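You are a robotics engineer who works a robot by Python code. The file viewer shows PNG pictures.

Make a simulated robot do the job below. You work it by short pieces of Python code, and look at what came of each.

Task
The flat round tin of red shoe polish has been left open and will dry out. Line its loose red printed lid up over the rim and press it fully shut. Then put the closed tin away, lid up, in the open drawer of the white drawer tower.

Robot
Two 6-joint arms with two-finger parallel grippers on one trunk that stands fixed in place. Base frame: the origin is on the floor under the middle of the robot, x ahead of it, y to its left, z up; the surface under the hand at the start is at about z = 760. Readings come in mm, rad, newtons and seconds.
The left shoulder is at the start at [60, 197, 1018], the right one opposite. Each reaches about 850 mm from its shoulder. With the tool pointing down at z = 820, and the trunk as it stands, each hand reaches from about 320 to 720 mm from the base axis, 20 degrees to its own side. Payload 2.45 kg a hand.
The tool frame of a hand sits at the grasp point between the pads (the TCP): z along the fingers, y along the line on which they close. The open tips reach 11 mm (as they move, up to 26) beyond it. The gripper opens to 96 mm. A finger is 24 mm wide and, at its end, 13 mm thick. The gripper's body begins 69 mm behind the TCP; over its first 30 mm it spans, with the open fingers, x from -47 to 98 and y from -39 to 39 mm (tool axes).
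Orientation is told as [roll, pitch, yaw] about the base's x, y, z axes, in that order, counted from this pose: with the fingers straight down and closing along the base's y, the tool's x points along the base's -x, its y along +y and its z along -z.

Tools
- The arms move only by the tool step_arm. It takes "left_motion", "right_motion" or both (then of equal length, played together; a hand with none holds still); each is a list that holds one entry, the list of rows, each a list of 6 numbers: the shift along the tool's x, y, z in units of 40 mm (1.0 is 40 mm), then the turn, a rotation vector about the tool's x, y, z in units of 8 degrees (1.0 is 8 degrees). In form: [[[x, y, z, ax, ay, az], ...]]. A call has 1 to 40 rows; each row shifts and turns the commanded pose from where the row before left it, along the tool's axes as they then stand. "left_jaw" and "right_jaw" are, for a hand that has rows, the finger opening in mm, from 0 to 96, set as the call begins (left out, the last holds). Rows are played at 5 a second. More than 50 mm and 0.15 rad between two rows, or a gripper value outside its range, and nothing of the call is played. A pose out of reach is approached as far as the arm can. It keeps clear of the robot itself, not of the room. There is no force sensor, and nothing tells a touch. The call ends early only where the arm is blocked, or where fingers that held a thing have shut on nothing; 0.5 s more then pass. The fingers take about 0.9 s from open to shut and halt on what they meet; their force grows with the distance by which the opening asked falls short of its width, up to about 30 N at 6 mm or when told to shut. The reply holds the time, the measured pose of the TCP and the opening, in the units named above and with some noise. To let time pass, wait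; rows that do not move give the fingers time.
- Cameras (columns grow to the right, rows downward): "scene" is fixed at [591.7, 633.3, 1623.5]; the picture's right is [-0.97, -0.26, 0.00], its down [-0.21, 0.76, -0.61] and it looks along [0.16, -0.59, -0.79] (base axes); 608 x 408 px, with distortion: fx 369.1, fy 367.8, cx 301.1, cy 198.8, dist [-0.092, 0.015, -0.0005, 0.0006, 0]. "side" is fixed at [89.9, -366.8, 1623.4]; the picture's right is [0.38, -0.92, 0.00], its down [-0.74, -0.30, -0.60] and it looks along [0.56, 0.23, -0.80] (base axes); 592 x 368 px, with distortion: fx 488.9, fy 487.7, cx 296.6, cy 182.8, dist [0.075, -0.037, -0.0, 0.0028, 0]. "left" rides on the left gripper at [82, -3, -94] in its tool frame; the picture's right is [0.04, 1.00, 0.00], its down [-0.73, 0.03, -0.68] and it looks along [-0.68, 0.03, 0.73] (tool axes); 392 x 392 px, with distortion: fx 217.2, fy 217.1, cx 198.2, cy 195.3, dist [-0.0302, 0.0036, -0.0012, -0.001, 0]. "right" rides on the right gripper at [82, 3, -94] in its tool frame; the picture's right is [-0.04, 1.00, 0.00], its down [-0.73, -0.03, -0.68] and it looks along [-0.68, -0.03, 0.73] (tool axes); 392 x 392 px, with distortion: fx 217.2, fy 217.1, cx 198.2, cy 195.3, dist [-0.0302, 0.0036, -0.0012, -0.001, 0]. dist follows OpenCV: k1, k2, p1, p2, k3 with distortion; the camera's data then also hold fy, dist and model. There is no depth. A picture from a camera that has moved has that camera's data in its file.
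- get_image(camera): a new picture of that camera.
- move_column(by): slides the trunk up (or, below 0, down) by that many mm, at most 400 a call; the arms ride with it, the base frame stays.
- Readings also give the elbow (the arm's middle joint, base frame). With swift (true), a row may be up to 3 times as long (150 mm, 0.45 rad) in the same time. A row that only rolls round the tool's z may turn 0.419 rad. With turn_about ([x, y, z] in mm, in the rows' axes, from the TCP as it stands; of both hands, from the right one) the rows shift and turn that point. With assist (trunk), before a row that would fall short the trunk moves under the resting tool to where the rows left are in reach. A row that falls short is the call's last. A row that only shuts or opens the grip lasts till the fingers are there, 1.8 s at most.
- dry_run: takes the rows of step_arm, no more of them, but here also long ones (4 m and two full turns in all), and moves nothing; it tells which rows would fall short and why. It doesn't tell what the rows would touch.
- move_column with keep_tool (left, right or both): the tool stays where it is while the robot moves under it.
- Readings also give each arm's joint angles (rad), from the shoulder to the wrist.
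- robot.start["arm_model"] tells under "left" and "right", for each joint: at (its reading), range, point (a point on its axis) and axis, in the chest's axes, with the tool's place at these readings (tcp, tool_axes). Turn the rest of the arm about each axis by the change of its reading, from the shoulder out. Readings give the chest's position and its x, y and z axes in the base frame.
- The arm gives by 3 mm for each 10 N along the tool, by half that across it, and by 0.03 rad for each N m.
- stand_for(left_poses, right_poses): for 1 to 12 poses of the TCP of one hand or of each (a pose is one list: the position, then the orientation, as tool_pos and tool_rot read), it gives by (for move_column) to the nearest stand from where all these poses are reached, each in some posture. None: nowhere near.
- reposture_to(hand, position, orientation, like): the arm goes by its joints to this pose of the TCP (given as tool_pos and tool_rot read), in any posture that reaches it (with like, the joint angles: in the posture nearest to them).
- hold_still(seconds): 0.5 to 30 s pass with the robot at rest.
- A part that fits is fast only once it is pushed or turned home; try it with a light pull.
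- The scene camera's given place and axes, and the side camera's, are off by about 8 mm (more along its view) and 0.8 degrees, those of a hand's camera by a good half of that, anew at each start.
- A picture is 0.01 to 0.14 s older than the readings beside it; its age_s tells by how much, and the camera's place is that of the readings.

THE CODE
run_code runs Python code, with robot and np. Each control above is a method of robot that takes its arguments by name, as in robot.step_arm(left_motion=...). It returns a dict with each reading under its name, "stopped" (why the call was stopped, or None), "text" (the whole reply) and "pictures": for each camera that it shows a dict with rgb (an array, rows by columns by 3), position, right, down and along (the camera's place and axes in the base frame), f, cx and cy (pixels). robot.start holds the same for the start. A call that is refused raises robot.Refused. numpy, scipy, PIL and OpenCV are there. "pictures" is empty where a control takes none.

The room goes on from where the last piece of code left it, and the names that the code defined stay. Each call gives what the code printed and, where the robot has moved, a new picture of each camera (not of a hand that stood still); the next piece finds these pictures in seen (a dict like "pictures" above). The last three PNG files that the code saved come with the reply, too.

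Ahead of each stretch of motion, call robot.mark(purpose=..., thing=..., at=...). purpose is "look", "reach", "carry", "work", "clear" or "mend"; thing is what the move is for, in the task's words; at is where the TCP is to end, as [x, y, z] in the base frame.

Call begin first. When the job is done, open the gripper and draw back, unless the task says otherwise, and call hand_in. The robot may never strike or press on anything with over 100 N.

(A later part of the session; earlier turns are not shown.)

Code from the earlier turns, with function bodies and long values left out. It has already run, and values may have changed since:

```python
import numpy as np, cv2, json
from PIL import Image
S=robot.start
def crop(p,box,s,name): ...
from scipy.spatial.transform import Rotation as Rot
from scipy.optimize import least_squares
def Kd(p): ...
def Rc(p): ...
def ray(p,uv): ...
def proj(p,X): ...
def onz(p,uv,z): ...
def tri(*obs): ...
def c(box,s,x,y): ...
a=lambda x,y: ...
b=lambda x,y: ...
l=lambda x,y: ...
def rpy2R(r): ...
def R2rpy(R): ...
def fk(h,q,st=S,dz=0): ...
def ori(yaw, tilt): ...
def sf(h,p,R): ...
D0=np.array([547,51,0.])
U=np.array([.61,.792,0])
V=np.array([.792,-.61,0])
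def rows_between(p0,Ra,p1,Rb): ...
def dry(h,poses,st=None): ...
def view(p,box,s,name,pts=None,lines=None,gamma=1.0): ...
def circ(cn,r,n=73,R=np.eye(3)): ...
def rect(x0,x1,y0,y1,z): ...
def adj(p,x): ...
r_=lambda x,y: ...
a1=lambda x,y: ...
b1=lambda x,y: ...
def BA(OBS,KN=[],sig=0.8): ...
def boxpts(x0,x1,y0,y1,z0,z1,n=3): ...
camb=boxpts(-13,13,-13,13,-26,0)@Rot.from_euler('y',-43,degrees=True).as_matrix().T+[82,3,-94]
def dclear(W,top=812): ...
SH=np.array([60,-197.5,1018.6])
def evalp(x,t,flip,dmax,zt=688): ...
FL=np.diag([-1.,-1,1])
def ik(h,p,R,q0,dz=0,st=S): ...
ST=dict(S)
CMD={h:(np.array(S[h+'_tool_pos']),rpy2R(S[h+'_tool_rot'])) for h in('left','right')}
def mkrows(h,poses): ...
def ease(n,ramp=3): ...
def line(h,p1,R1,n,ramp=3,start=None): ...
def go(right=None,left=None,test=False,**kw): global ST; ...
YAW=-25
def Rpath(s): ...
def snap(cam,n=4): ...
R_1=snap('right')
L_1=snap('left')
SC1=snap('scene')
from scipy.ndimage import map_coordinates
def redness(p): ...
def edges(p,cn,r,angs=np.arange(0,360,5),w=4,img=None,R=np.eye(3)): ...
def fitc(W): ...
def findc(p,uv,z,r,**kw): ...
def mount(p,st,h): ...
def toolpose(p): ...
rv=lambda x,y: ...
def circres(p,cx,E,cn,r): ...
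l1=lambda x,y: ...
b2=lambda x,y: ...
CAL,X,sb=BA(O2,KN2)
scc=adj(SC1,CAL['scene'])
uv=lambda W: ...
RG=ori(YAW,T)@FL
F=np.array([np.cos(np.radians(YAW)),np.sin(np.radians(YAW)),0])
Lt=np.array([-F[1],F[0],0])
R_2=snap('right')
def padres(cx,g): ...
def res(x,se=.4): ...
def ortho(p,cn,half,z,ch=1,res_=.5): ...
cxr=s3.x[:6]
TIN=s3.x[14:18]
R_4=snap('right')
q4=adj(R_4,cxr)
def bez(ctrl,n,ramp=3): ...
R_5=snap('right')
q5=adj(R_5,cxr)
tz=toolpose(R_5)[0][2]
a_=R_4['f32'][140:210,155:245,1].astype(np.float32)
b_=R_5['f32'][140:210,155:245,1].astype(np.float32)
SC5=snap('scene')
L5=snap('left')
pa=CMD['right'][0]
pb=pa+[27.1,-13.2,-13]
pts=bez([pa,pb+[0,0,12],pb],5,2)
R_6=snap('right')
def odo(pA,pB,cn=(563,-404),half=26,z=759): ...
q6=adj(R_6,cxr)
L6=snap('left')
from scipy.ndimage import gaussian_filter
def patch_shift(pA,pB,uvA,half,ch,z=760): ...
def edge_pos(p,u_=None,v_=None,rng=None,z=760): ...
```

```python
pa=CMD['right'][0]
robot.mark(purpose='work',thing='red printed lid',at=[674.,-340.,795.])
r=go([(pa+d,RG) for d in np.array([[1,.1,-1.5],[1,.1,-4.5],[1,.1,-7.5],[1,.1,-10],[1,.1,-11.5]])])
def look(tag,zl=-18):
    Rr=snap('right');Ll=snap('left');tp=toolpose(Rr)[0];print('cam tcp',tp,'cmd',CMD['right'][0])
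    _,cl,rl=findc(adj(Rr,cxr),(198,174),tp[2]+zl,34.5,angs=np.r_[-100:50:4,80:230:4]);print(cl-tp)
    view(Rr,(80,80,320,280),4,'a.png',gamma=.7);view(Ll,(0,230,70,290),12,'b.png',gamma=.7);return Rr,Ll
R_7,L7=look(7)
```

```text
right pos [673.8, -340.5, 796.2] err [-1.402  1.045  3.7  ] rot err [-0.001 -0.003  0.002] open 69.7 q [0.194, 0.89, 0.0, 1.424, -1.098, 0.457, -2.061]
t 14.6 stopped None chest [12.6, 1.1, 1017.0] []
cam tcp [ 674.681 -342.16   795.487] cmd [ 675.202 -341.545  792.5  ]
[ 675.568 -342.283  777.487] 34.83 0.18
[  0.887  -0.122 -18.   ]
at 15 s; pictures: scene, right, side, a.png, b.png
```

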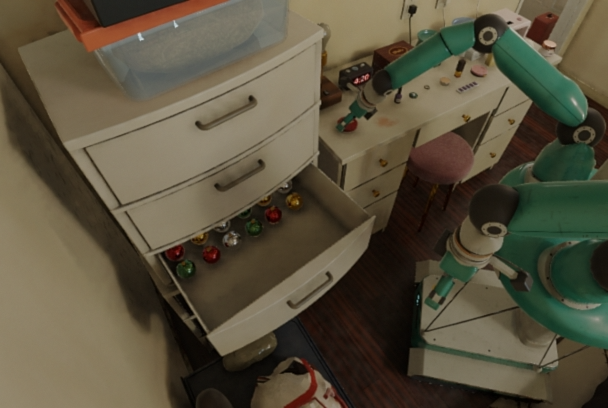

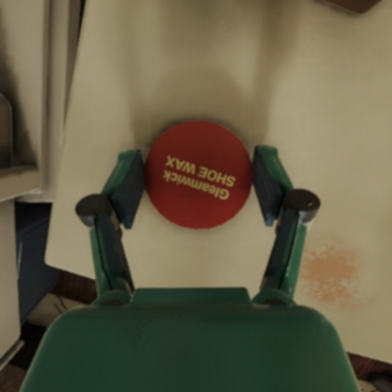

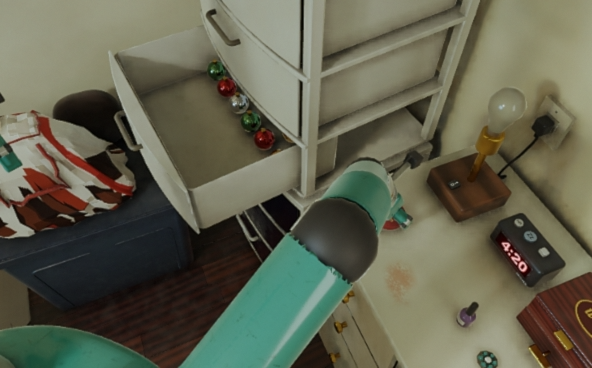

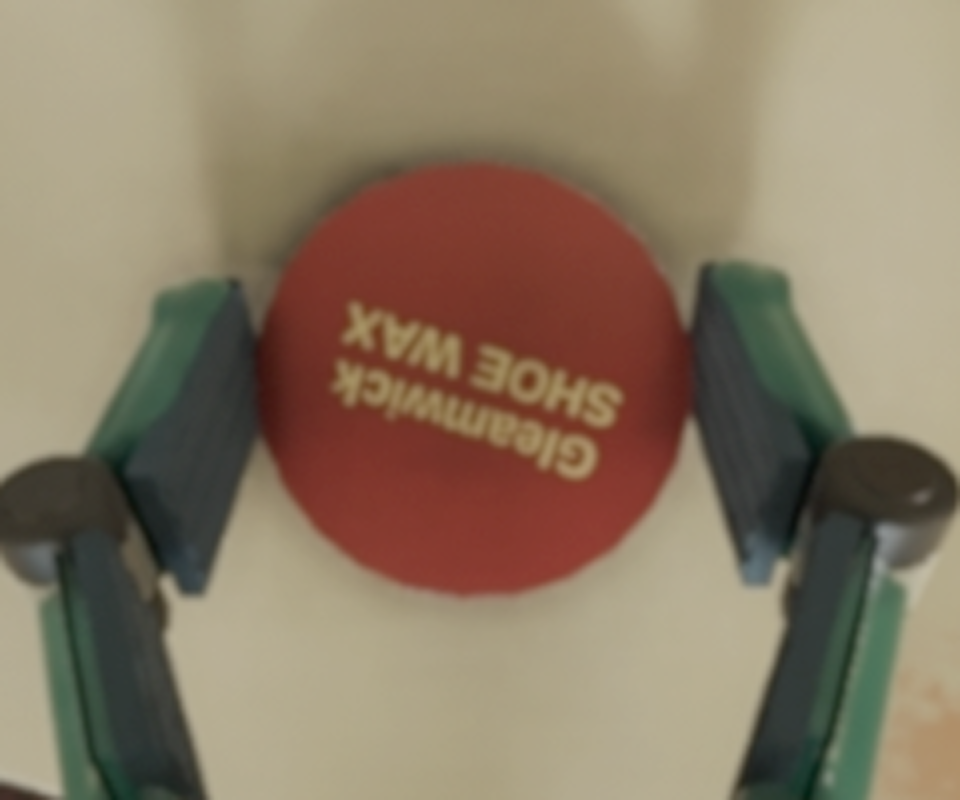

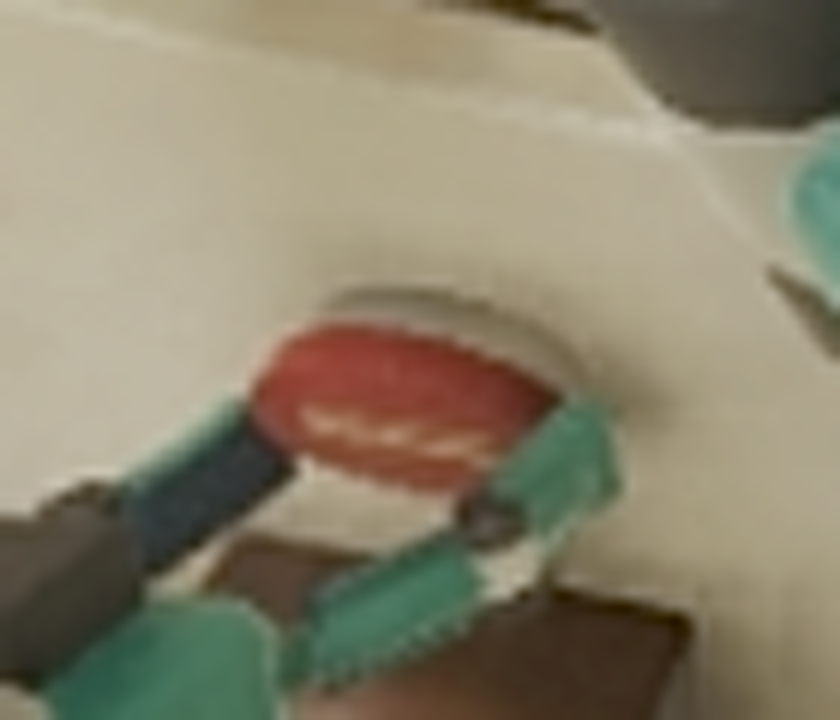

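```python
pa=CMD['right'][0];dv=np.array([0,0,-1.])+.2*F
robot.mark(purpose='work',thing='red printed lid',at=[674.,-340.,793.])
r=go([(pa+k*dv,RG) for k in (2.5,5,7.5,10,10,10)])
R_8,L8=look(8)
```

```text
right pos [674.6, -340.6, 793.3] err [-2.415  1.79  10.8  ] rot err [-0.006 -0.008 -0.   ] open 69.7 q [0.195, 0.901, 0.0, 1.417, -1.112, 0.456, -2.046]
t 15.9 stopped None chest [12.3, 1.4, 1016.4] []
cam tcp [ 673.964 -340.647  794.077] cmd [ 677.015 -342.39   782.5  ]
[ 674.84  -340.759  776.077] 34.94 0.13
[  0.875  -0.113 -18.   ]
at 16 s; pictures: scene, side, a.png, b.png
```

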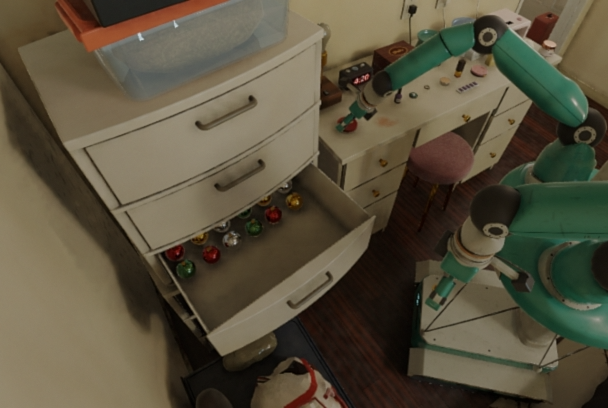

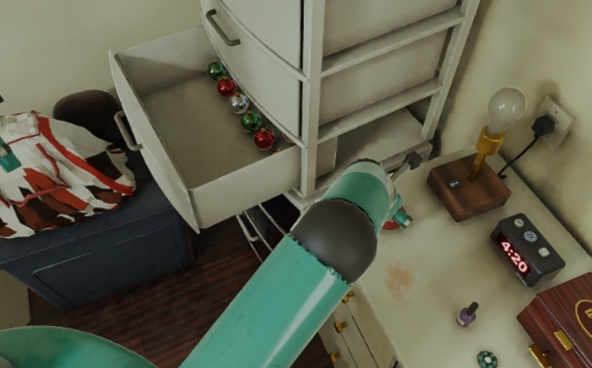

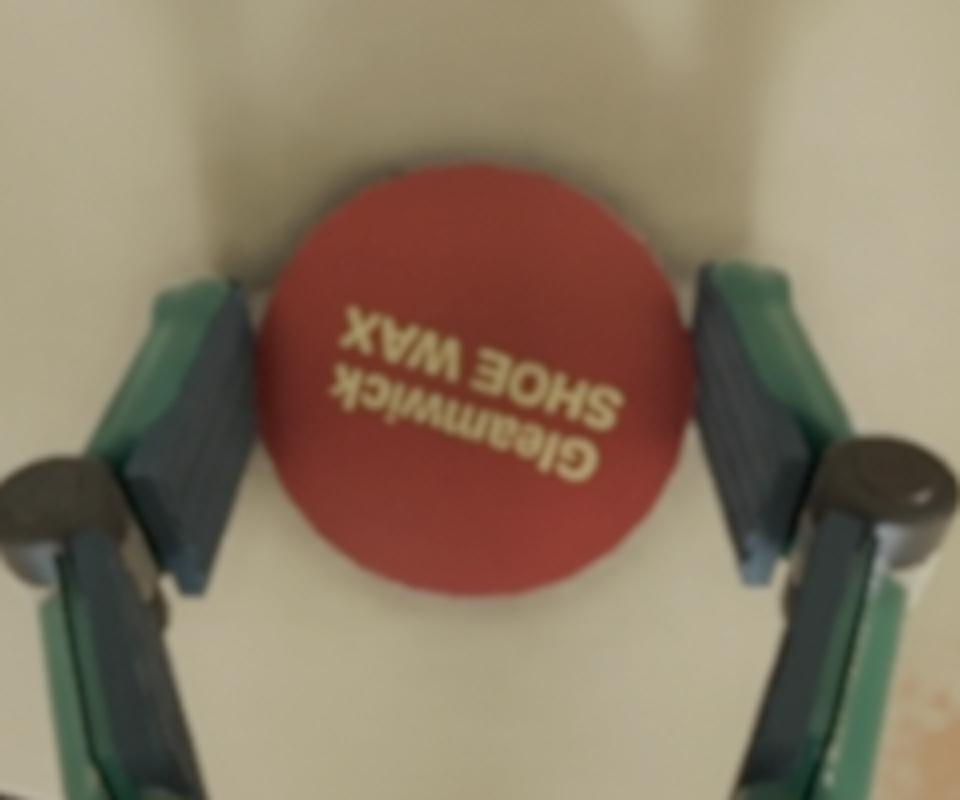

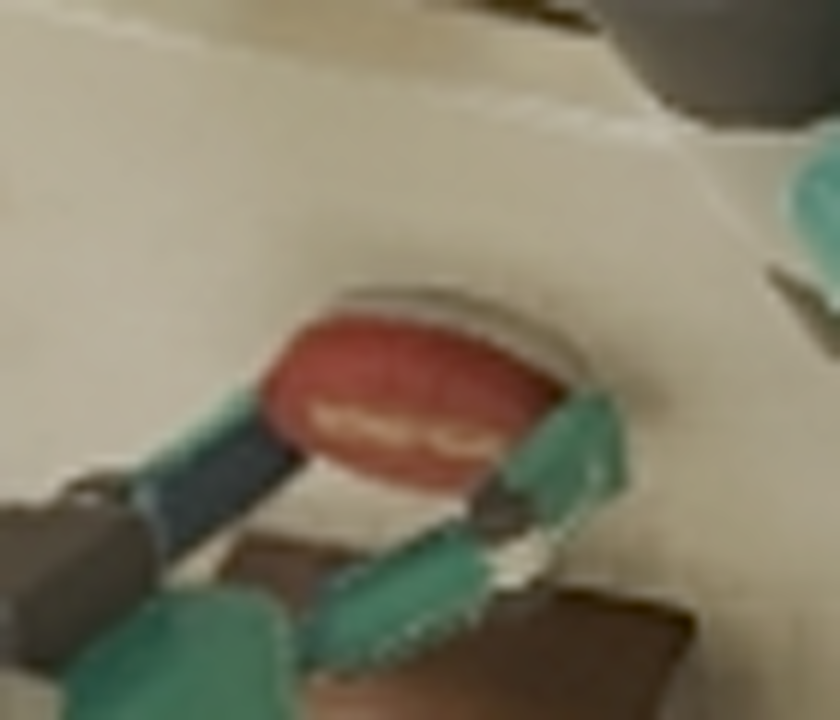

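```python
ANG=np.r_[-100:50:4,80:230:4]
El4,c4,r4=findc(q4,(198,174),766.5,34.5,angs=ANG)
def textimg(p,sg=.7):
    f=p['f32'];g=f[...,1]/(gaussian_filter(f[...,0],6)+1);return gaussian_filter(g,sg)-gaussian_filter(g,4)
g_=np.arange(-26,26.1,.7);xx,yy=np.meshgrid(g_,g_);m_=np.hypot(xx,yy)<26;LP=np.c_[xx[m_],yy[m_],0*xx[m_]]
u_=proj(q4,LP+c4);ref=map_coordinates(textimg(R_4),[u_[:,1],u_[:,0]],order=1);ref/=ref.std()
def lidpose(p):
    q=adj(p,cxr);tp,Rt=toolpose(p);t4,Rt4=toolpose(R_4);dR=Rt@Rt4.T;c0=tp+dR@(c4-t4)
    E=edges(q,c0,r4,angs=ANG,R=dR,img=redness(p)/p['f32'].sum(2));E4=edges(q4,c4,r4,angs=ANG,img=redness(R_4)/R_4['f32'].sum(2))
    rr4=np.linalg.norm(onz(q4,E4,c4[2])-c4,axis=1);ry=ray(q,E);ti=textimg(p)
    def rs(x):
        R=Rot.from_rotvec(np.radians(x[3:6])).as_matrix()@dR;cn=c0+x[:3];n=R[:,2]
        W=q['position']+ry*(((cn-q['position'])@n)/(ry@n))[:,None]
        u=proj(q,LP@R.T+cn);v=map_coordinates(ti,[u[:,1],u[:,0]],order=1)
        return np.r_[(np.linalg.norm(W-cn,axis=1)-rr4)/.15,(v/v.std()-ref)/.6]
    s=least_squares(rs,np.zeros(6),loss='soft_l1');n=(Rot.from_rotvec(np.radians(s.x[3:6])).as_matrix()@dR)[:,2]
    print('in-hand shift',s.x[:3],'rot',s.x[3:],'centre',c0+s.x[:3],'world tilt deg',np.degrees(n[:2]))
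for p in (R_5,R_6,R_7,R_8):lidpose(p)
def strip(ps,box,s,name):
    Image.fromarray(np.hstack([cv2.resize((255*(p['f32'][box[1]:box[3],box[0]:box[2]]/255)**.7).astype(np.uint8),None,fx=s,fy=s,interpolation=cv2.INTER_CUBIC) for p in ps])).save(name)
SD8=snap('side');strip([L_1,L7,L8],(15,245,58,280),11,'a.png');view(SD8,(365,195,425,245),12,'b.png',gamma=.7)
```

```text
[ 586.678 -403.748  766.5  ] 34.75 0.16
in-hand shift [ 0.014  0.001 -0.172] rot [-0.258 -0.496 -0.04 ] centre [ 647.078 -327.014  800.038] world tilt deg [-0.476  0.232]
in-hand shift [-0.061  0.08  -0.755] rot [0.006 0.694 0.105] centre [ 673.507 -342.345  786.446] world tilt deg [ 0.69  -0.025]
in-hand shift [ 0.08   0.024 -0.448] rot [1.23  3.365 0.322] centre [ 675.944 -342.412  777.014] world tilt deg [ 3.033 -1.242]
in-hand shift [-0.235  0.188  0.563] rot [0.216 1.115 0.631] centre [ 674.977 -340.777  776.621] world tilt deg [ 0.575 -0.111]
at 16 s; pictures: a.png, b.png
```

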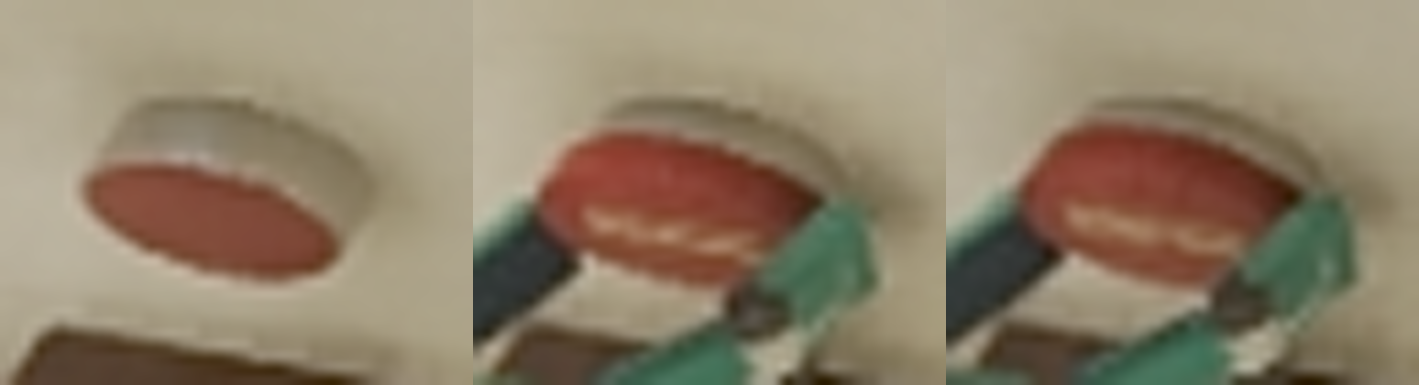

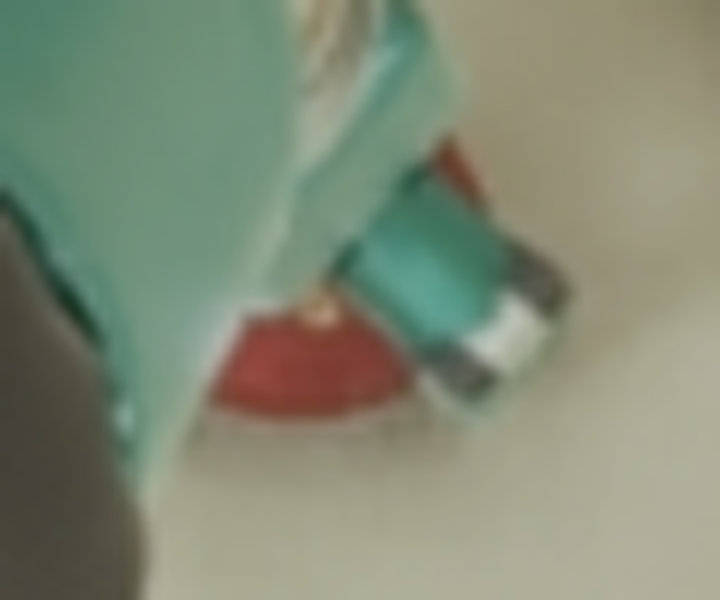

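```python
pa=CMD['right'][0];pb=pa-10*dv
robot.mark(purpose='work',thing='red printed lid',at=[674.,-340.,809.])
r=go([(pa-4*dv,RG),(pb,RG)]+[(pb+[0,0,k],RG) for k in (6,11,15)])
R_9,L9=look(9);lidpose(R_9)
strip([L6,L8,L9],(12,245,58,283),10,'b.png');SC9=snap('scene');strip([SC1,SC9],(330,108,370,142),14,'c.png')
```

```text
right pos [673.7, -340.0, 809.3] err [-1.502  1.545  1.8  ] rot err [0.    0.003 0.   ] open 69.7 q [0.185, 0.866, 0.0, 1.426, -1.051, 0.478, -2.103]
t 17.2 stopped None chest [12.6, -0.6, 1016.2] []
cam tcp [ 672.209 -341.753  807.31 ] cmd [ 675.202 -341.545  807.5  ]
[ 672.773 -341.823  789.31 ] 34.86 0.17
[  0.565  -0.07  -18.   ]
in-hand shift [-0.264  0.193  0.334] rot [-0.017  0.947  0.672] centre [ 672.98  -341.814  789.609] world tilt deg [ 1.086 -0.071]
at 17 s; pictures: scene, right, side, a.png, b.png, c.png
```

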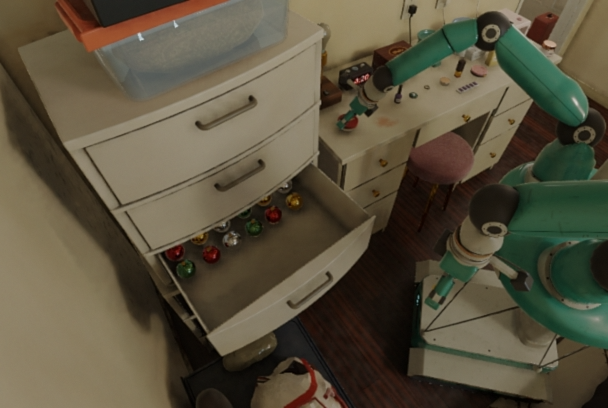

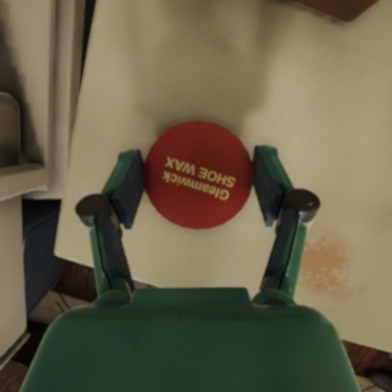

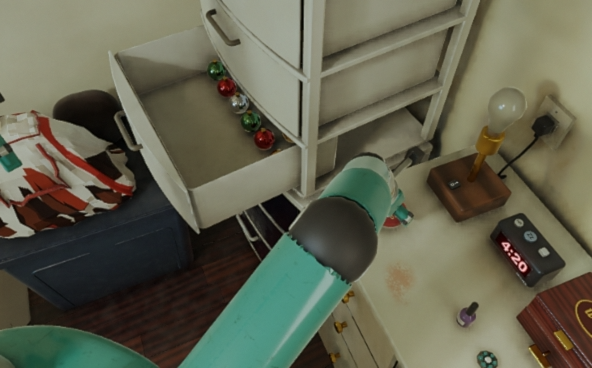

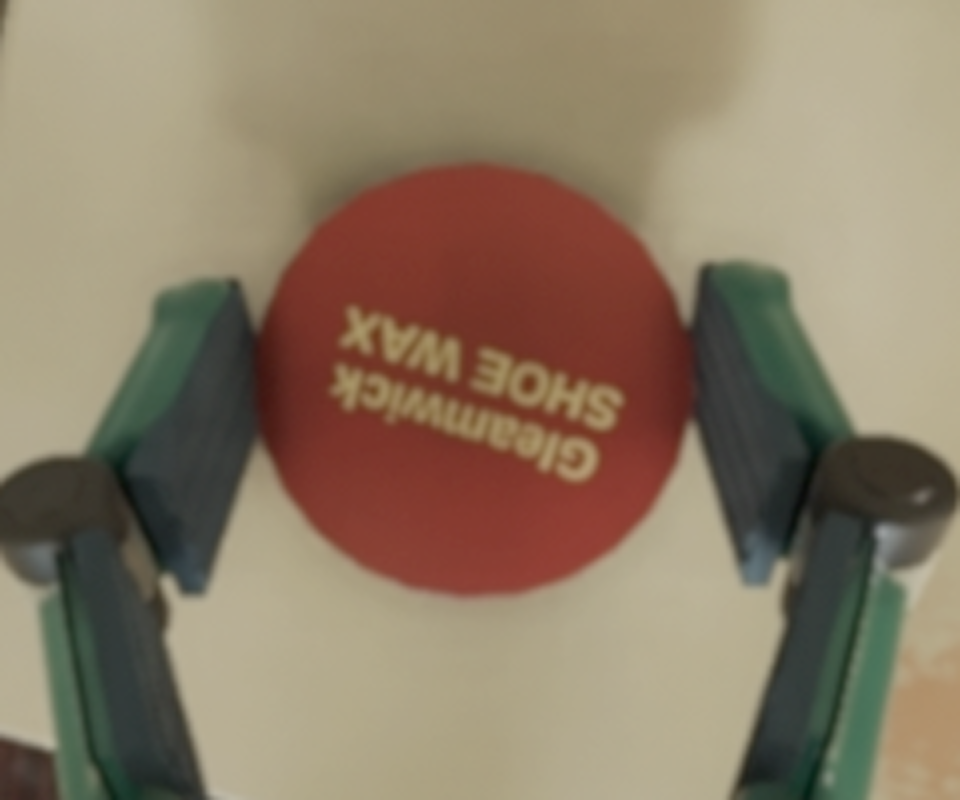

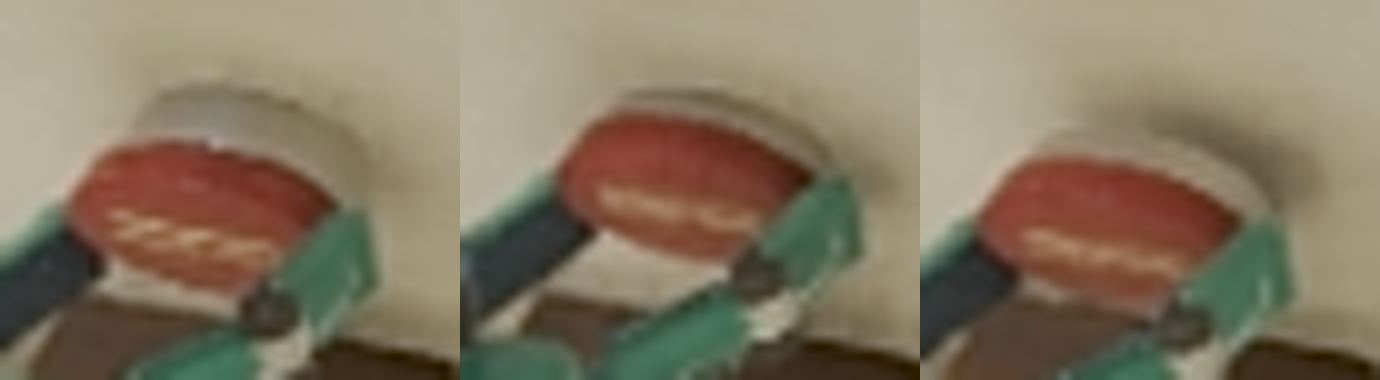

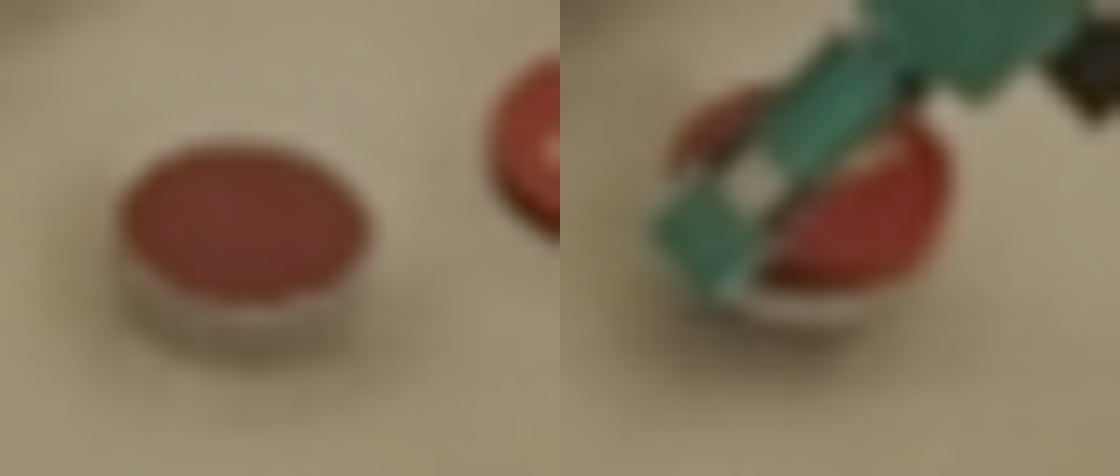

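```python
HP=np.vstack([boxpts(-12,12,-55,55,-22,20),boxpts(-20,20,-66,66,-60,-20),boxpts(-30,30,-39,39,-125,-69,5),boxpts(-47,-30,-20,20,-130,-80),camb,boxpts(30,50,-10,10,-140,-120)]+[circ((0,0,z),37,19) for z in range(-240,-120,10)])
def boxd(Q,lo,hi): return np.linalg.norm(np.maximum(np.maximum(np.array(lo)-Q,Q-np.array(hi)),0),axis=1)
def clear(p,R,dz=0,q=None):
    W=np.vstack([HP@R.T+p,circ(p+[0,0,-34],36,19),circ(p+[0,0,-17],36,19)]);rad=np.zeros(len(W))
    q,e=ik('right',p,R,q,dz);J=fk('right',q,S,dz)[2];w=p-221.5*R[:,2]
    W=np.vstack([W,[w+(J[3]-w)*k for k in np.linspace(0,1,15)]]);rad=np.r_[rad,np.linspace(40,55,15)]
    Q=np.c_[(W-D0)@U,(W-D0)@V,W[:,2]];bow=42*(1-((Q[:,0]-247)/250)**2).clip(0)
    o=dict(side=boxd(Q,(-4,0,650),(3,270,811)),front=boxd(Q,(-5,-40,650),(500,9,819)),tower=boxd(Q+np.c_[0*bow,bow,0*bow],(-25,258,805),(520,700,1300)),handle=boxd(Q,(178,186,962),(315,230,982)),baub=boxd(Q,(40,220,650),(490,350,720)),table=boxd(Q,(-1200,238,0),(-120,700,760)))
    return {k:int((v-rad).min()) for k,v in o.items()},q,round(e,1)
qn=np.array(ST['right_joint angles'])
for u_,v_,y_ in [(122,116,12),(118,118,8),(115,120,4),(120,120,8),(125,112,16)]:
    p=D0+u_*U+v_*V+[0,0,691];Rg=ori(y_,28)@FL;print(u_,v_,y_,np.linalg.norm((p-221.5*Rg[:,2]-SH)[:2]).round(),clear(p,Rg,-120,[-.43,1.36,0,.6,-.55,.85,-2.65]))
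pe=D0+118*U+118*V+[0,0,832];YE=9
pa=CMD['right'][0];uvz=lambda u,v,z:D0+u*U+v*V+[0,0,z]
N=22
pts=bez([pa,pa+[-10,0,70],uvz(-200,110,890),uvz(-20,95,890),uvz(125,110,915),pe],N,3)
fr=ease(N,3);path=[(p,ori(YAW+(YE-YAW)*min(1,s/.95),28)@FL) for p,s in zip(pts,fr)]
for p,R in path:
    o,qn,e=clear(p,R,0,qn);print(p.round(),o,qn,e)
go(path,test=True)
```

```text
122 116 12 607.0 ({'side': 27, 'front': 22, 'tower': 63, 'handle': 134, 'baub': 48, 'table': 193}, array([-0.4  ,  1.409,  0.   ,  0.705, -0.585,  0.742, -2.655]), np.float64(0.0))
118 118 8 606.0 ({'side': 26, 'front': 20, 'tower': 60, 'handle': 134, 'baub': 48, 'table': 190}, array([-0.405,  1.406,  0.   ,  0.715, -0.633,  0.755, -2.551]), np.float64(0.0))
115 120 4 607.0 ({'side': 26, 'front': 18, 'tower': 58, 'handle': 135, 'baub': 48, 'table': 189}, array([-0.411,  1.411,  0.   ,  0.706, -0.67 ,  0.78 , -2.459]), np.float64(0.0))
120 120 8 609.0 ({'side': 28, 'front': 22, 'tower': 58, 'handle': 133, 'baub': 46, 'table': 191}, array([-0.404,  1.422,  0.   ,  0.677, -0.62 ,  0.771, -2.57 ]), np.float64(0.0))
125 112 16 606.0 ({'side': 27, 'front': 21, 'tower': 68, 'handle': 134, 'baub': 50, 'table': 196}, array([-0.396,  1.404,  0.   ,  0.712, -0.542,  0.724, -2.751]), np.float64(0.0))
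[ 674. -341.  814.] {'side': 173, 'front': 324, 'tower': 141, 'handle': 369, 'baub': 230, 'table': 20} [ 0.186  0.903  0.     1.355 -0.981  0.501 -2.187] 0.0
[ 668. -336.  826.] {'side': 174, 'front': 319, 'tower': 141, 'handle': 365, 'baub': 234, 'table': 31} [ 0.175  0.866  0.     1.394 -0.977  0.5   -2.197] 0.0
[ 658. -325.  839.] {'side': 172, 'front': 307, 'tower': 139, 'handle': 357, 'baub': 236, 'table': 44} [ 0.153  0.814  0.     1.466 -0.997  0.493 -2.175] 0.0
[ 644. -305.  851.] {'side': 164, 'front': 288, 'tower': 132, 'handle': 345, 'baub': 236, 'table': 57} [ 0.118  0.759  0.     1.558 -1.041  0.483 -2.124] 0.0
[ 632. -282.  860.] {'side': 154, 'front': 266, 'tower': 122, 'handle': 333, 'baub': 232, 'table': 66} [ 0.077  0.718  0.     1.636 -1.085  0.478 -2.066] 0.0
[ 621. -258.  867.] {'side': 143, 'front': 243, 'tower': 113, 'handle': 320, 'baub': 225, 'table': 73} [ 0.031  0.69   0.     1.698 -1.123  0.478 -2.013] 0.0
[ 613. -233.  873.] {'side': 131, 'front': 219, 'tower': 107, 'handle': 304, 'baub': 217, 'table': 78} [-0.019  0.674  0.     1.742 -1.149  0.482 -1.968] 0.0
[ 608. -206.  877.] {'side': 117, 'front': 194, 'tower': 101, 'handle': 287, 'baub': 208, 'table': 83} [-0.071  0.669  0.     1.769 -1.162  0.49  -1.935] 0.0
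[ 605. -180.  881.] {'side': 103, 'front': 171, 'tower': 98, 'handle': 269, 'baub': 199, 'table': 88} [-0.124  0.675  0.     1.777 -1.159  0.501 -1.917] 0.0
[ 604. -153.  884.] {'side': 88, 'front': 149, 'tower': 86, 'handle': 251, 'baub': 189, 'table': 95} [-0.176  0.691  0.     1.767 -1.143  0.514 -1.916] 0.0
[ 607. -125.  886.] {'side': 74, 'front': 129, 'tower': 81, 'handle': 232, 'baub': 180, 'table': 104} [-0.225  0.717  0.     1.74  -1.114  0.528 -1.932] 0.0
[611. -99. 888.] {'side': 58, 'front': 112, 'tower': 79, 'handle': 215, 'baub': 171, 'table': 116} [-0.27   0.751  0.     1.694 -1.074  0.544 -1.963] 0.0
[619. -72. 890.] {'side': 46, 'front': 101, 'tower': 79, 'handle': 197, 'baub': 164, 'table': 130} [-0.311  0.793  0.     1.633 -1.024  0.563 -2.011] 0.0
[628. -47. 890.] {'side': 45, 'front': 89, 'tower': 86, 'handle': 179, 'baub': 158, 'table': 143} [-0.345  0.843  0.     1.554 -0.968  0.585 -2.072] 0.0
[639. -22. 890.] {'side': 44, 'front': 81, 'tower': 87, 'handle': 154, 'baub': 155, 'table': 156} [-0.375  0.9    0.     1.459 -0.905  0.61  -2.145] 0.0
[652.   2. 889.] {'side': 43, 'front': 77, 'tower': 83, 'handle': 130, 'baub': 152, 'table': 172} [-0.399  0.965  0.     1.346 -0.839  0.641 -2.229] 0.0
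[667.  24. 886.] {'side': 42, 'front': 73, 'tower': 79, 'handle': 106, 'baub': 150, 'table': 189} [-0.417  1.042  0.     1.213 -0.77   0.678 -2.322] 0.0
[683.  46. 880.] {'side': 53, 'front': 71, 'tower': 73, 'handle': 83, 'baub': 145, 'table': 205} [-0.428  1.132  0.     1.056 -0.701  0.723 -2.423] 0.0
[699.  64. 868.] {'side': 68, 'front': 68, 'tower': 68, 'handle': 62, 'baub': 134, 'table': 218} [-0.432  1.24   0.     0.875 -0.635  0.773 -2.529] 0.0
[709.  72. 852.] {'side': 68, 'front': 57, 'tower': 62, 'handle': 48, 'baub': 119, 'table': 218} [-0.425  1.321  0.     0.757 -0.602  0.795 -2.588] 0.0
[712.  73. 839.] {'side': 61, 'front': 50, 'tower': 60, 'handle': 43, 'baub': 107, 'table': 214} [-0.418  1.358  0.     0.723 -0.602  0.79  -2.594] 0.0
[712.  72. 832.] {'side': 57, 'front': 47, 'tower': 59, 'handle': 43, 'baub': 102, 'table': 211} [-0.414  1.368  0.     0.722 -0.607  0.779 -2.591] 0.0
right_motion 22 max mm 27.25196772886235 max rad 0.03287600807080741
every row is in reach
at 17 s; pictures: scene, side
```

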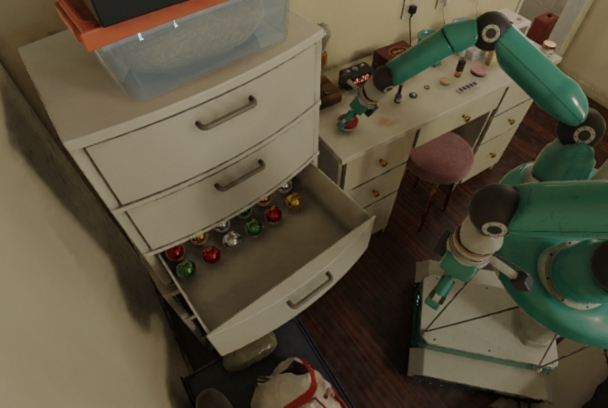

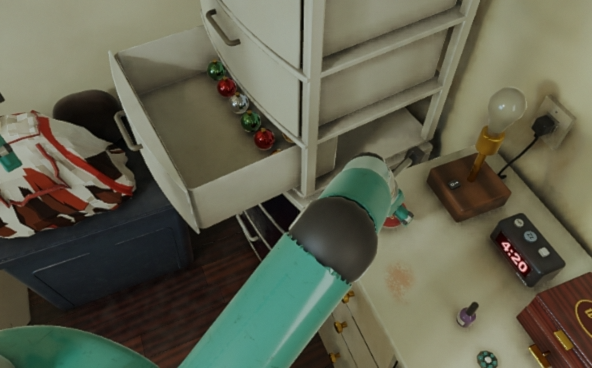

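```python
pe=uvz(120,119,832);YE=11
pts=bez([pa,pa+[-10,0,70],uvz(-200,110,890),uvz(-20,95,890),uvz(127,111,915),pe],N,3)
path=[(p,ori(YAW+(YE-YAW)*min(1,s/.95),28)@FL) for p,s in zip(pts,fr)]
robot.mark(purpose='carry',thing='closed tin of red shoe polish',at=[float(pe[0]),float(pe[1]),691.])
r=go(path);print(r['text'])
R_10=snap('right');L10=snap('left');SC10=snap('scene');SD10=snap('side');lidpose(R_10)
DL=[np.array([uvz(0,v,810) for v in range(8,262,10)]),np.array([uvz(u,8,815) for u in range(0,400,10)]),np.array([uvz(2,v,657) for v in range(8,300,10)]),np.array([uvz(u,8,657) for u in range(0,400,10)])]
view(adj(R_10,cxr),(0,0,392,392),2.5,'a.png',lines=DL,pts=[X[k] for k in('gold','r2','g2','s')],gamma=.7)
view(L10,(90,170,290,300),5,'b.png',gamma=.7)
```

```text
right pos [712.5, 76.4, 833.8] err [-1.948  2.95   1.8  ] rot err [-0.001  0.004  0.005] open 69.7 q [-0.426, 1.302, 0.0, 0.836, -0.625, 0.731, -2.587]
t 22.6 stopped None chest [12.8, -0.6, 1016.2] []
time: 22.6
left_tool_pos: [407.5, 290.6, 1000.0]
left_tool_rot: [0.004, 0.001, -0.433]
left_opening: 96.0
left_joint angles: [0.045, 0.086, 0.0, 1.972, -0.4, 1.087, -0.293]
left_elbow: [123.0, 313.0, 1327.5]
right_tool_pos: [712.5, 76.4, 833.8]
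right_tool_rot: [0.0, 0.485, -2.945]
right_opening: 69.7
right_joint angles: [-0.426, 1.302, 0.0, 0.836, -0.625, 0.731, -2.587]
right_elbow: [362.6, -87.2, 1116.4]
right joints allow a turn about the tool's z of: [5.585, -0.349]
trunk travel left (down, up): [-493.0, 97.0]
chest position: [12.8, -0.6, 1016.2]
chest axes: [[0.9999, 0.0001, -0.0125], [-0.0001, 1.0, 0.0002], [0.0125, -0.0002, 0.9999]]
in-hand shift [-0.296 -0.001  0.371] rot [-0.604  2.999  0.706] centre [714.058  74.911 814.916] world tilt deg [3.075 0.606]
at 23 s; pictures: scene, right, side, a.png, b.png
```

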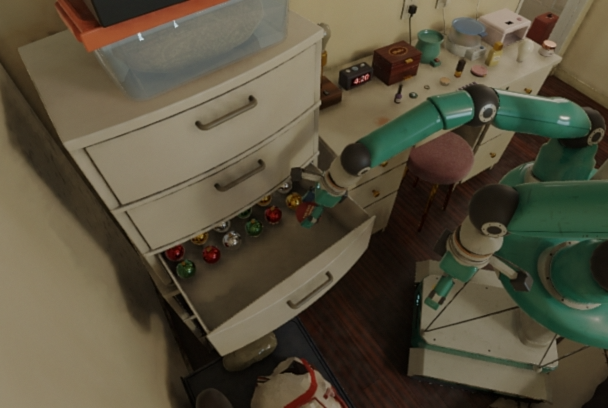

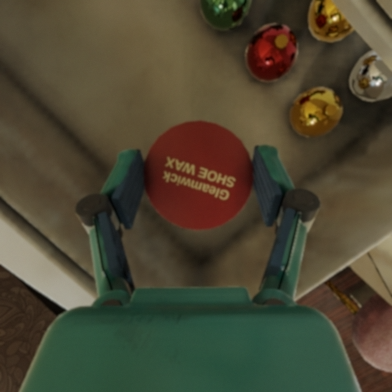

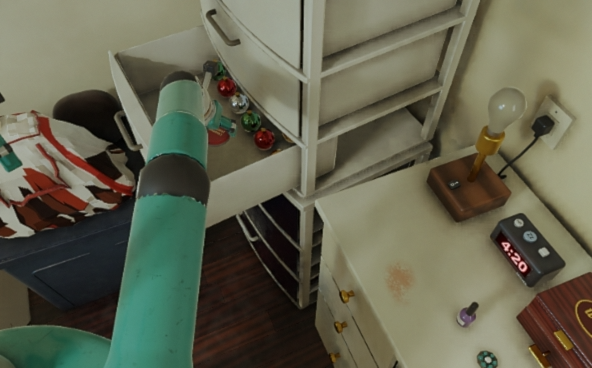

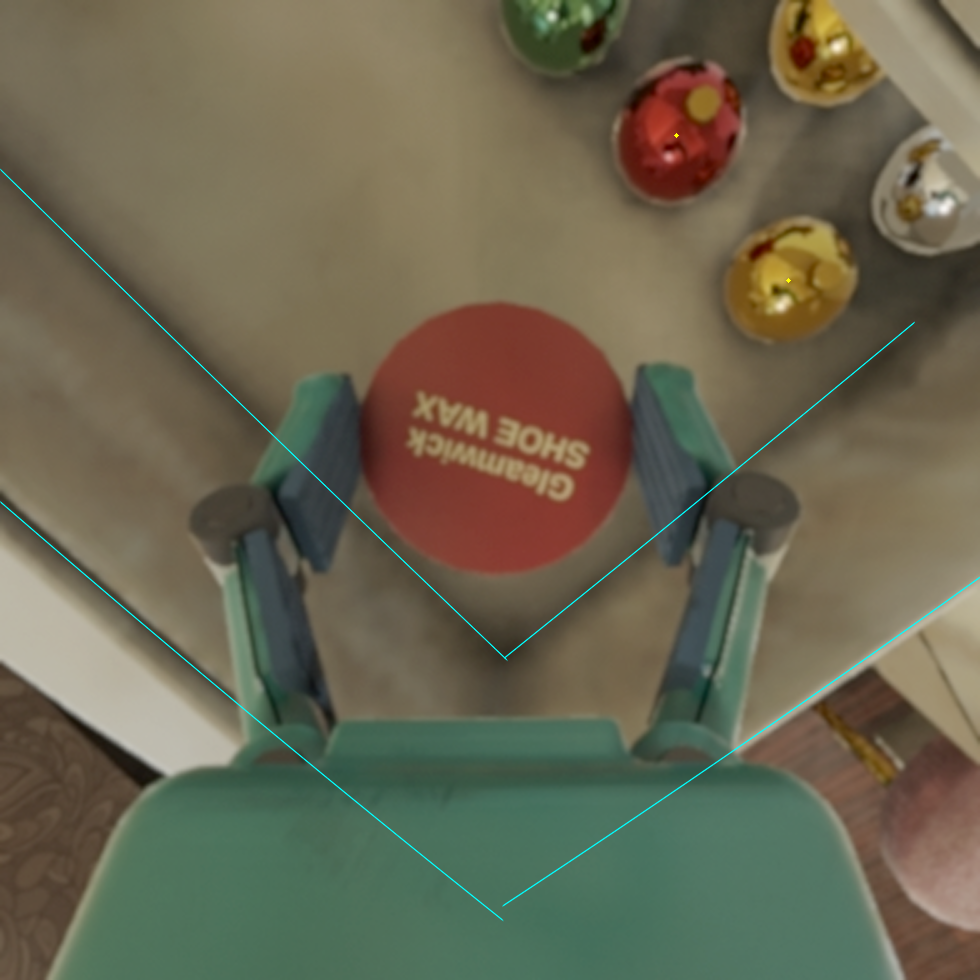

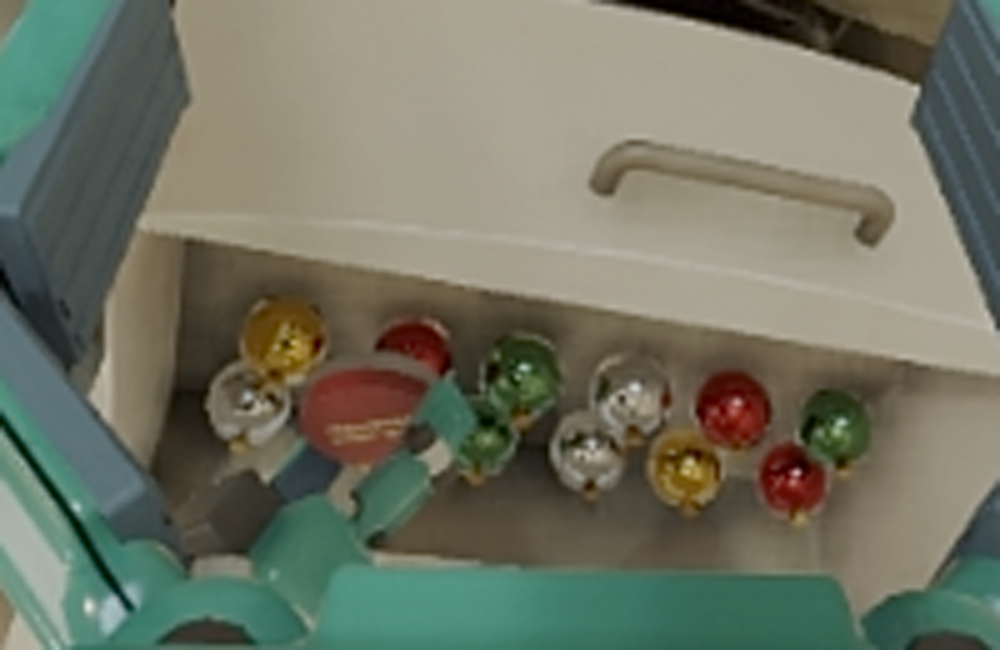

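```python
print('stool',onz(scc,(441,159),470))
def column(by):
    global ST
    r=robot.move_column(by=by);ST=r;print(r['text'])
    for h in CMD: CMD[h]=(CMD[h][0]+[0,0,by],CMD[h][1])
    print('err',np.array(r['right_tool_pos'])-CMD['right'][0])
column(-120)
R_11=snap('right');SC11=snap('scene');SD11=snap('side');lidpose(R_11)
view(adj(R_11,cxr),(0,0,392,392),2.5,'a.png',lines=DL[2:],pts=[X[k] for k in('gold','r2')],gamma=.7)
view(SC11,(250,150,420,290),6,'b.png',gamma=.7);view(SD11,(110,60,310,240),5,'c.png',gamma=.7)
```

```text
stool [ 275.064 -566.823  470.   ]
time: 24.6
left_tool_pos: [406.7, 291.7, 880.8]
left_tool_rot: [0.004, 0.001, -0.433]
left_opening: 96.0
left_joint angles: [0.045, 0.089, 0.0, 1.97, -0.4, 1.086, -0.295]
left_elbow: [125.5, 311.8, 1207.4]
right_tool_pos: [713.6, 75.2, 714.1]
right_tool_rot: [0.0, 0.487, -2.945]
right_opening: 69.7
right_joint angles: [-0.426, 1.311, 0.0, 0.817, -0.618, 0.74, -2.594]
right_elbow: [363.8, -86.2, 993.1]
trunk travel left (down, up): [-373.0, 217.0]
chest position: [10.4, 1.2, 896.9]
chest axes: [[0.9999, 0.0001, -0.0124], [-0.0001, 1.0, 0.0002], [0.0124, -0.0002, 0.9999]]
err [-0.848  1.75   2.1  ]
in-hand shift [-0.213  0.005  0.908] rot [-0.824  1.009  0.673] centre [714.94   75.706 696.018] world tilt deg [1.048 0.755]
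at 25 s; pictures: scene, right, left, side, a.png, b.png, c.png
```

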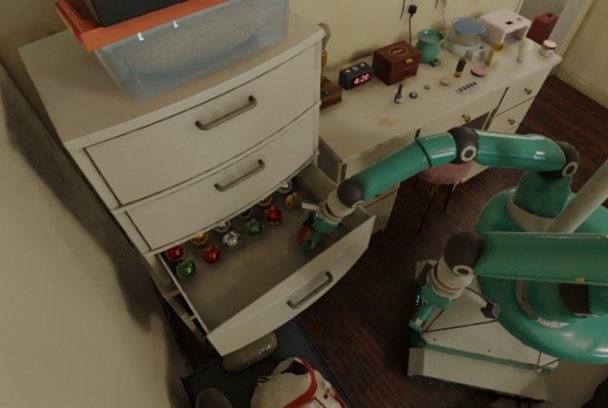

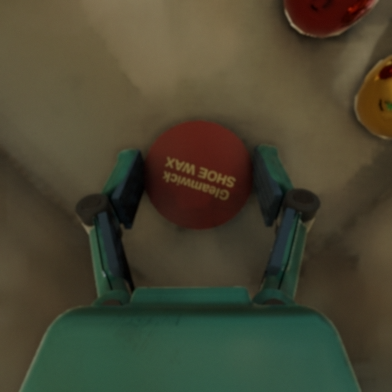

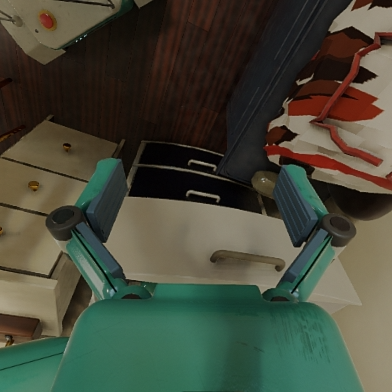

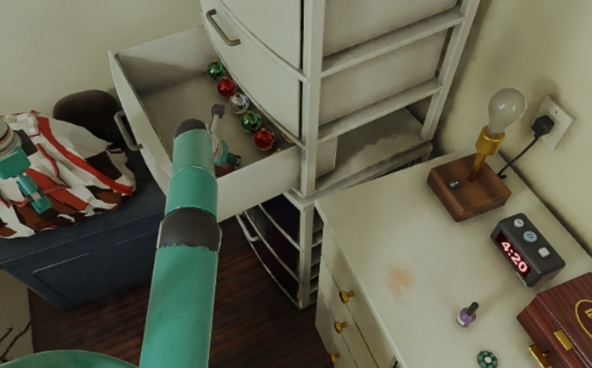

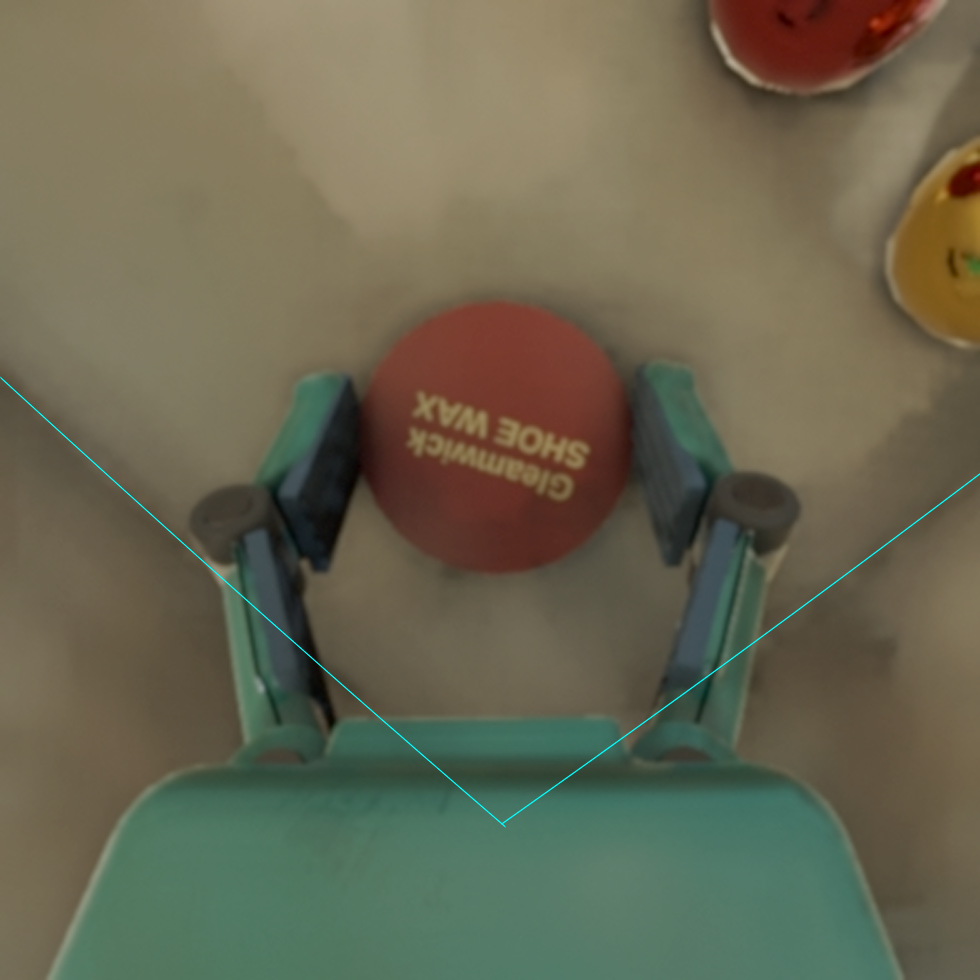

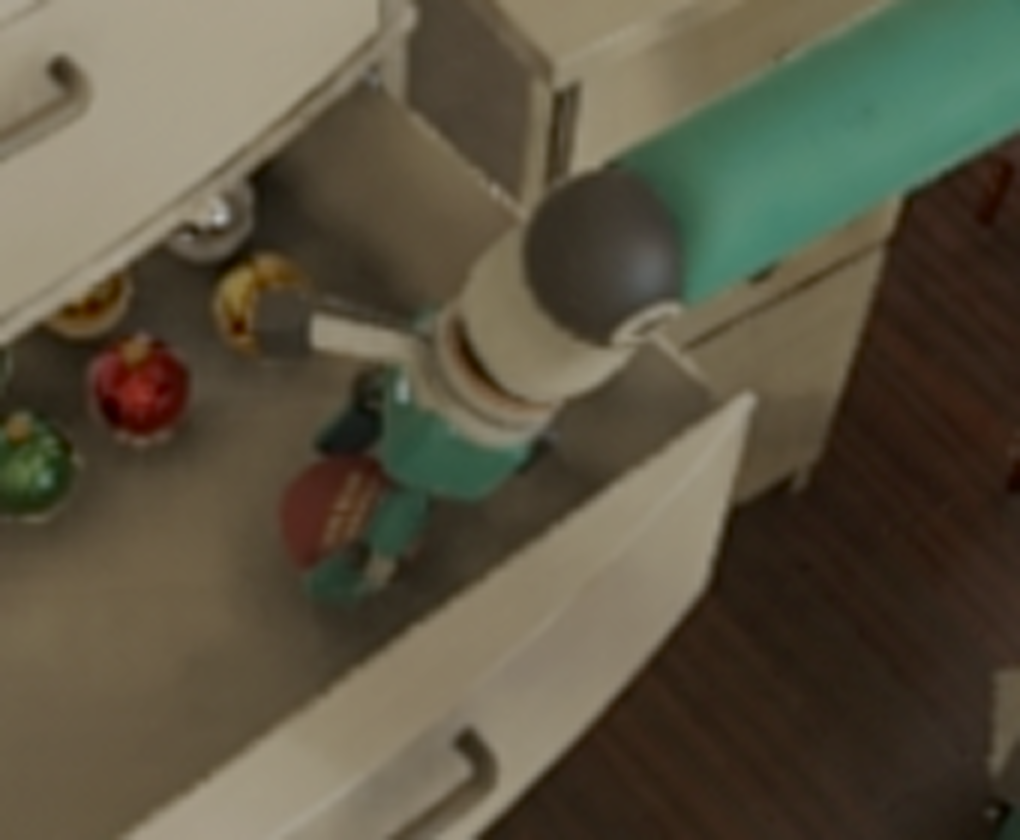

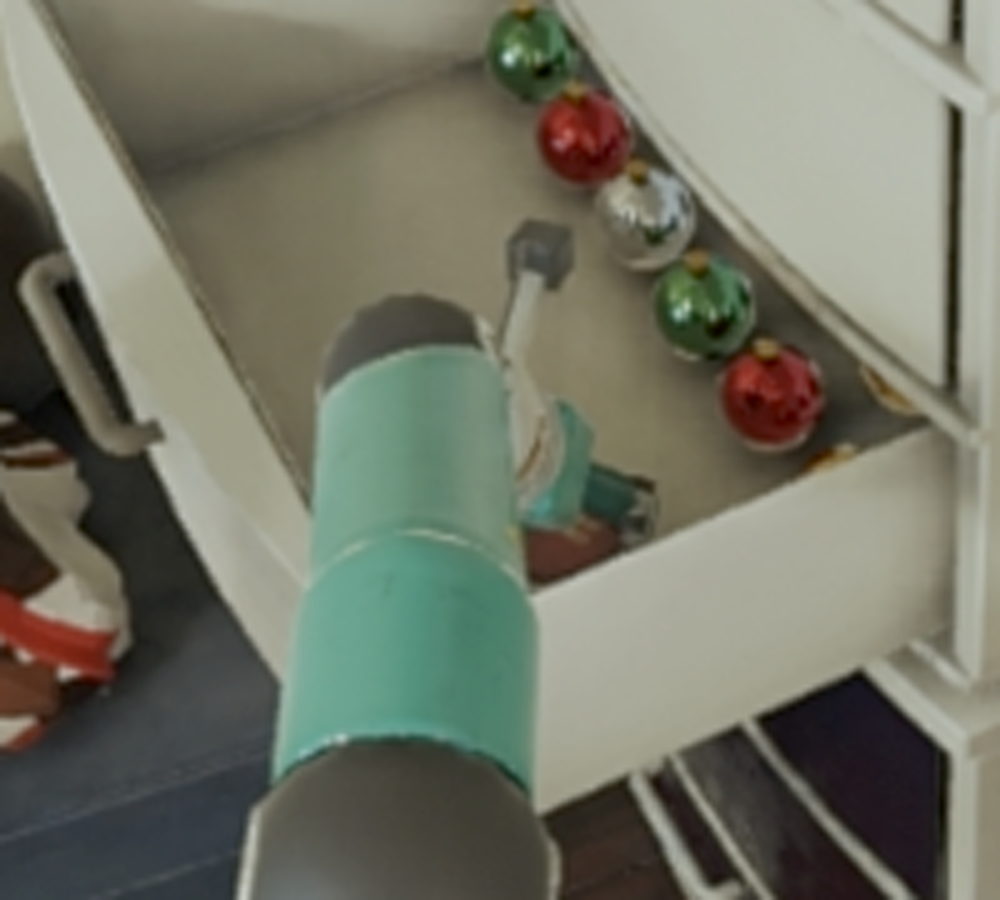

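```python
sil={'r2':[(R_10,[(613,140),(668,206),(746,120),(690,58),(640,80),(725,178)]),(R_11,[(710,15),(735,68),(800,95),(870,73),(945,5)])],
'gold':[(R_10,[(724,290),(778,343),(857,272),(803,216),(748,235),(835,320)]),(R_11,[(886,260),(905,200),(965,143),(905,312),(965,347)])]}
for k,o in sil.items():
    def rs(x):
        out=[]
        for p,L_ in o:
            q=adj(p,cxr);d=ray(q,[rv(*u) for u in L_]);out+=list(np.linalg.norm(np.cross(d,x[:3]-q['position']),axis=1)-x[3])
        return out
    s_=least_squares(rs,np.r_[X[k],26]);print(k,s_.x,'floor',s_.x[2]-s_.x[3],np.std(s_.fun))
print(clear(np.array([714,75,688.]),CMD['right'][1],-120,ST['right_joint angles']))
```

```text
r2 [837.536  18.407 684.014  27.255] floor 656.7589527237624 0.25607873584359475
gold [787.946 -46.871 681.69   27.699] floor 653.9903472244472 0.23260597575404723
({'side': 27, 'front': 22, 'tower': 61, 'handle': 136, 'baub': 47, 'table': 191}, array([-0.398,  1.415,  0.   ,  0.7  , -0.597,  0.743, -2.632]), np.float64(0.0))
at 25 s; pictures: none, as the robot has not moved
```

```python
pa,Rg=CMD['right']
r=go([(pa+[0,0,-k],Rg) for k in (5,12,18,22,24.5,26.5)])
R_12=snap('right');print(toolpose(R_12)[0]);lidpose(R_12);SC12=snap('scene')
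view(R_12,(80,80,320,280),4,'a.png',gamma=.7);view(SC12,(250,150,420,290),6,'b.png',gamma=.7)
```

```text
right pos [714.2, 76.9, 694.0] err [-0.248  3.45   8.5  ] rot err [ 0.002 -0.005  0.004] open 69.7 q [-0.414, 1.34, 0.0, 0.822, -0.644, 0.7, -2.569]
t 26.2 stopped None chest [9.2, -0.9, 897.5] []
[713.947  75.576 693.333]
in-hand shift [-0.072  0.027  1.631] rot [-2.554  2.404  1.006] centre [715.037  76.041 676.941] world tilt deg [1.99  2.466]
at 26 s; pictures: scene, right, side, a.png, b.png
```

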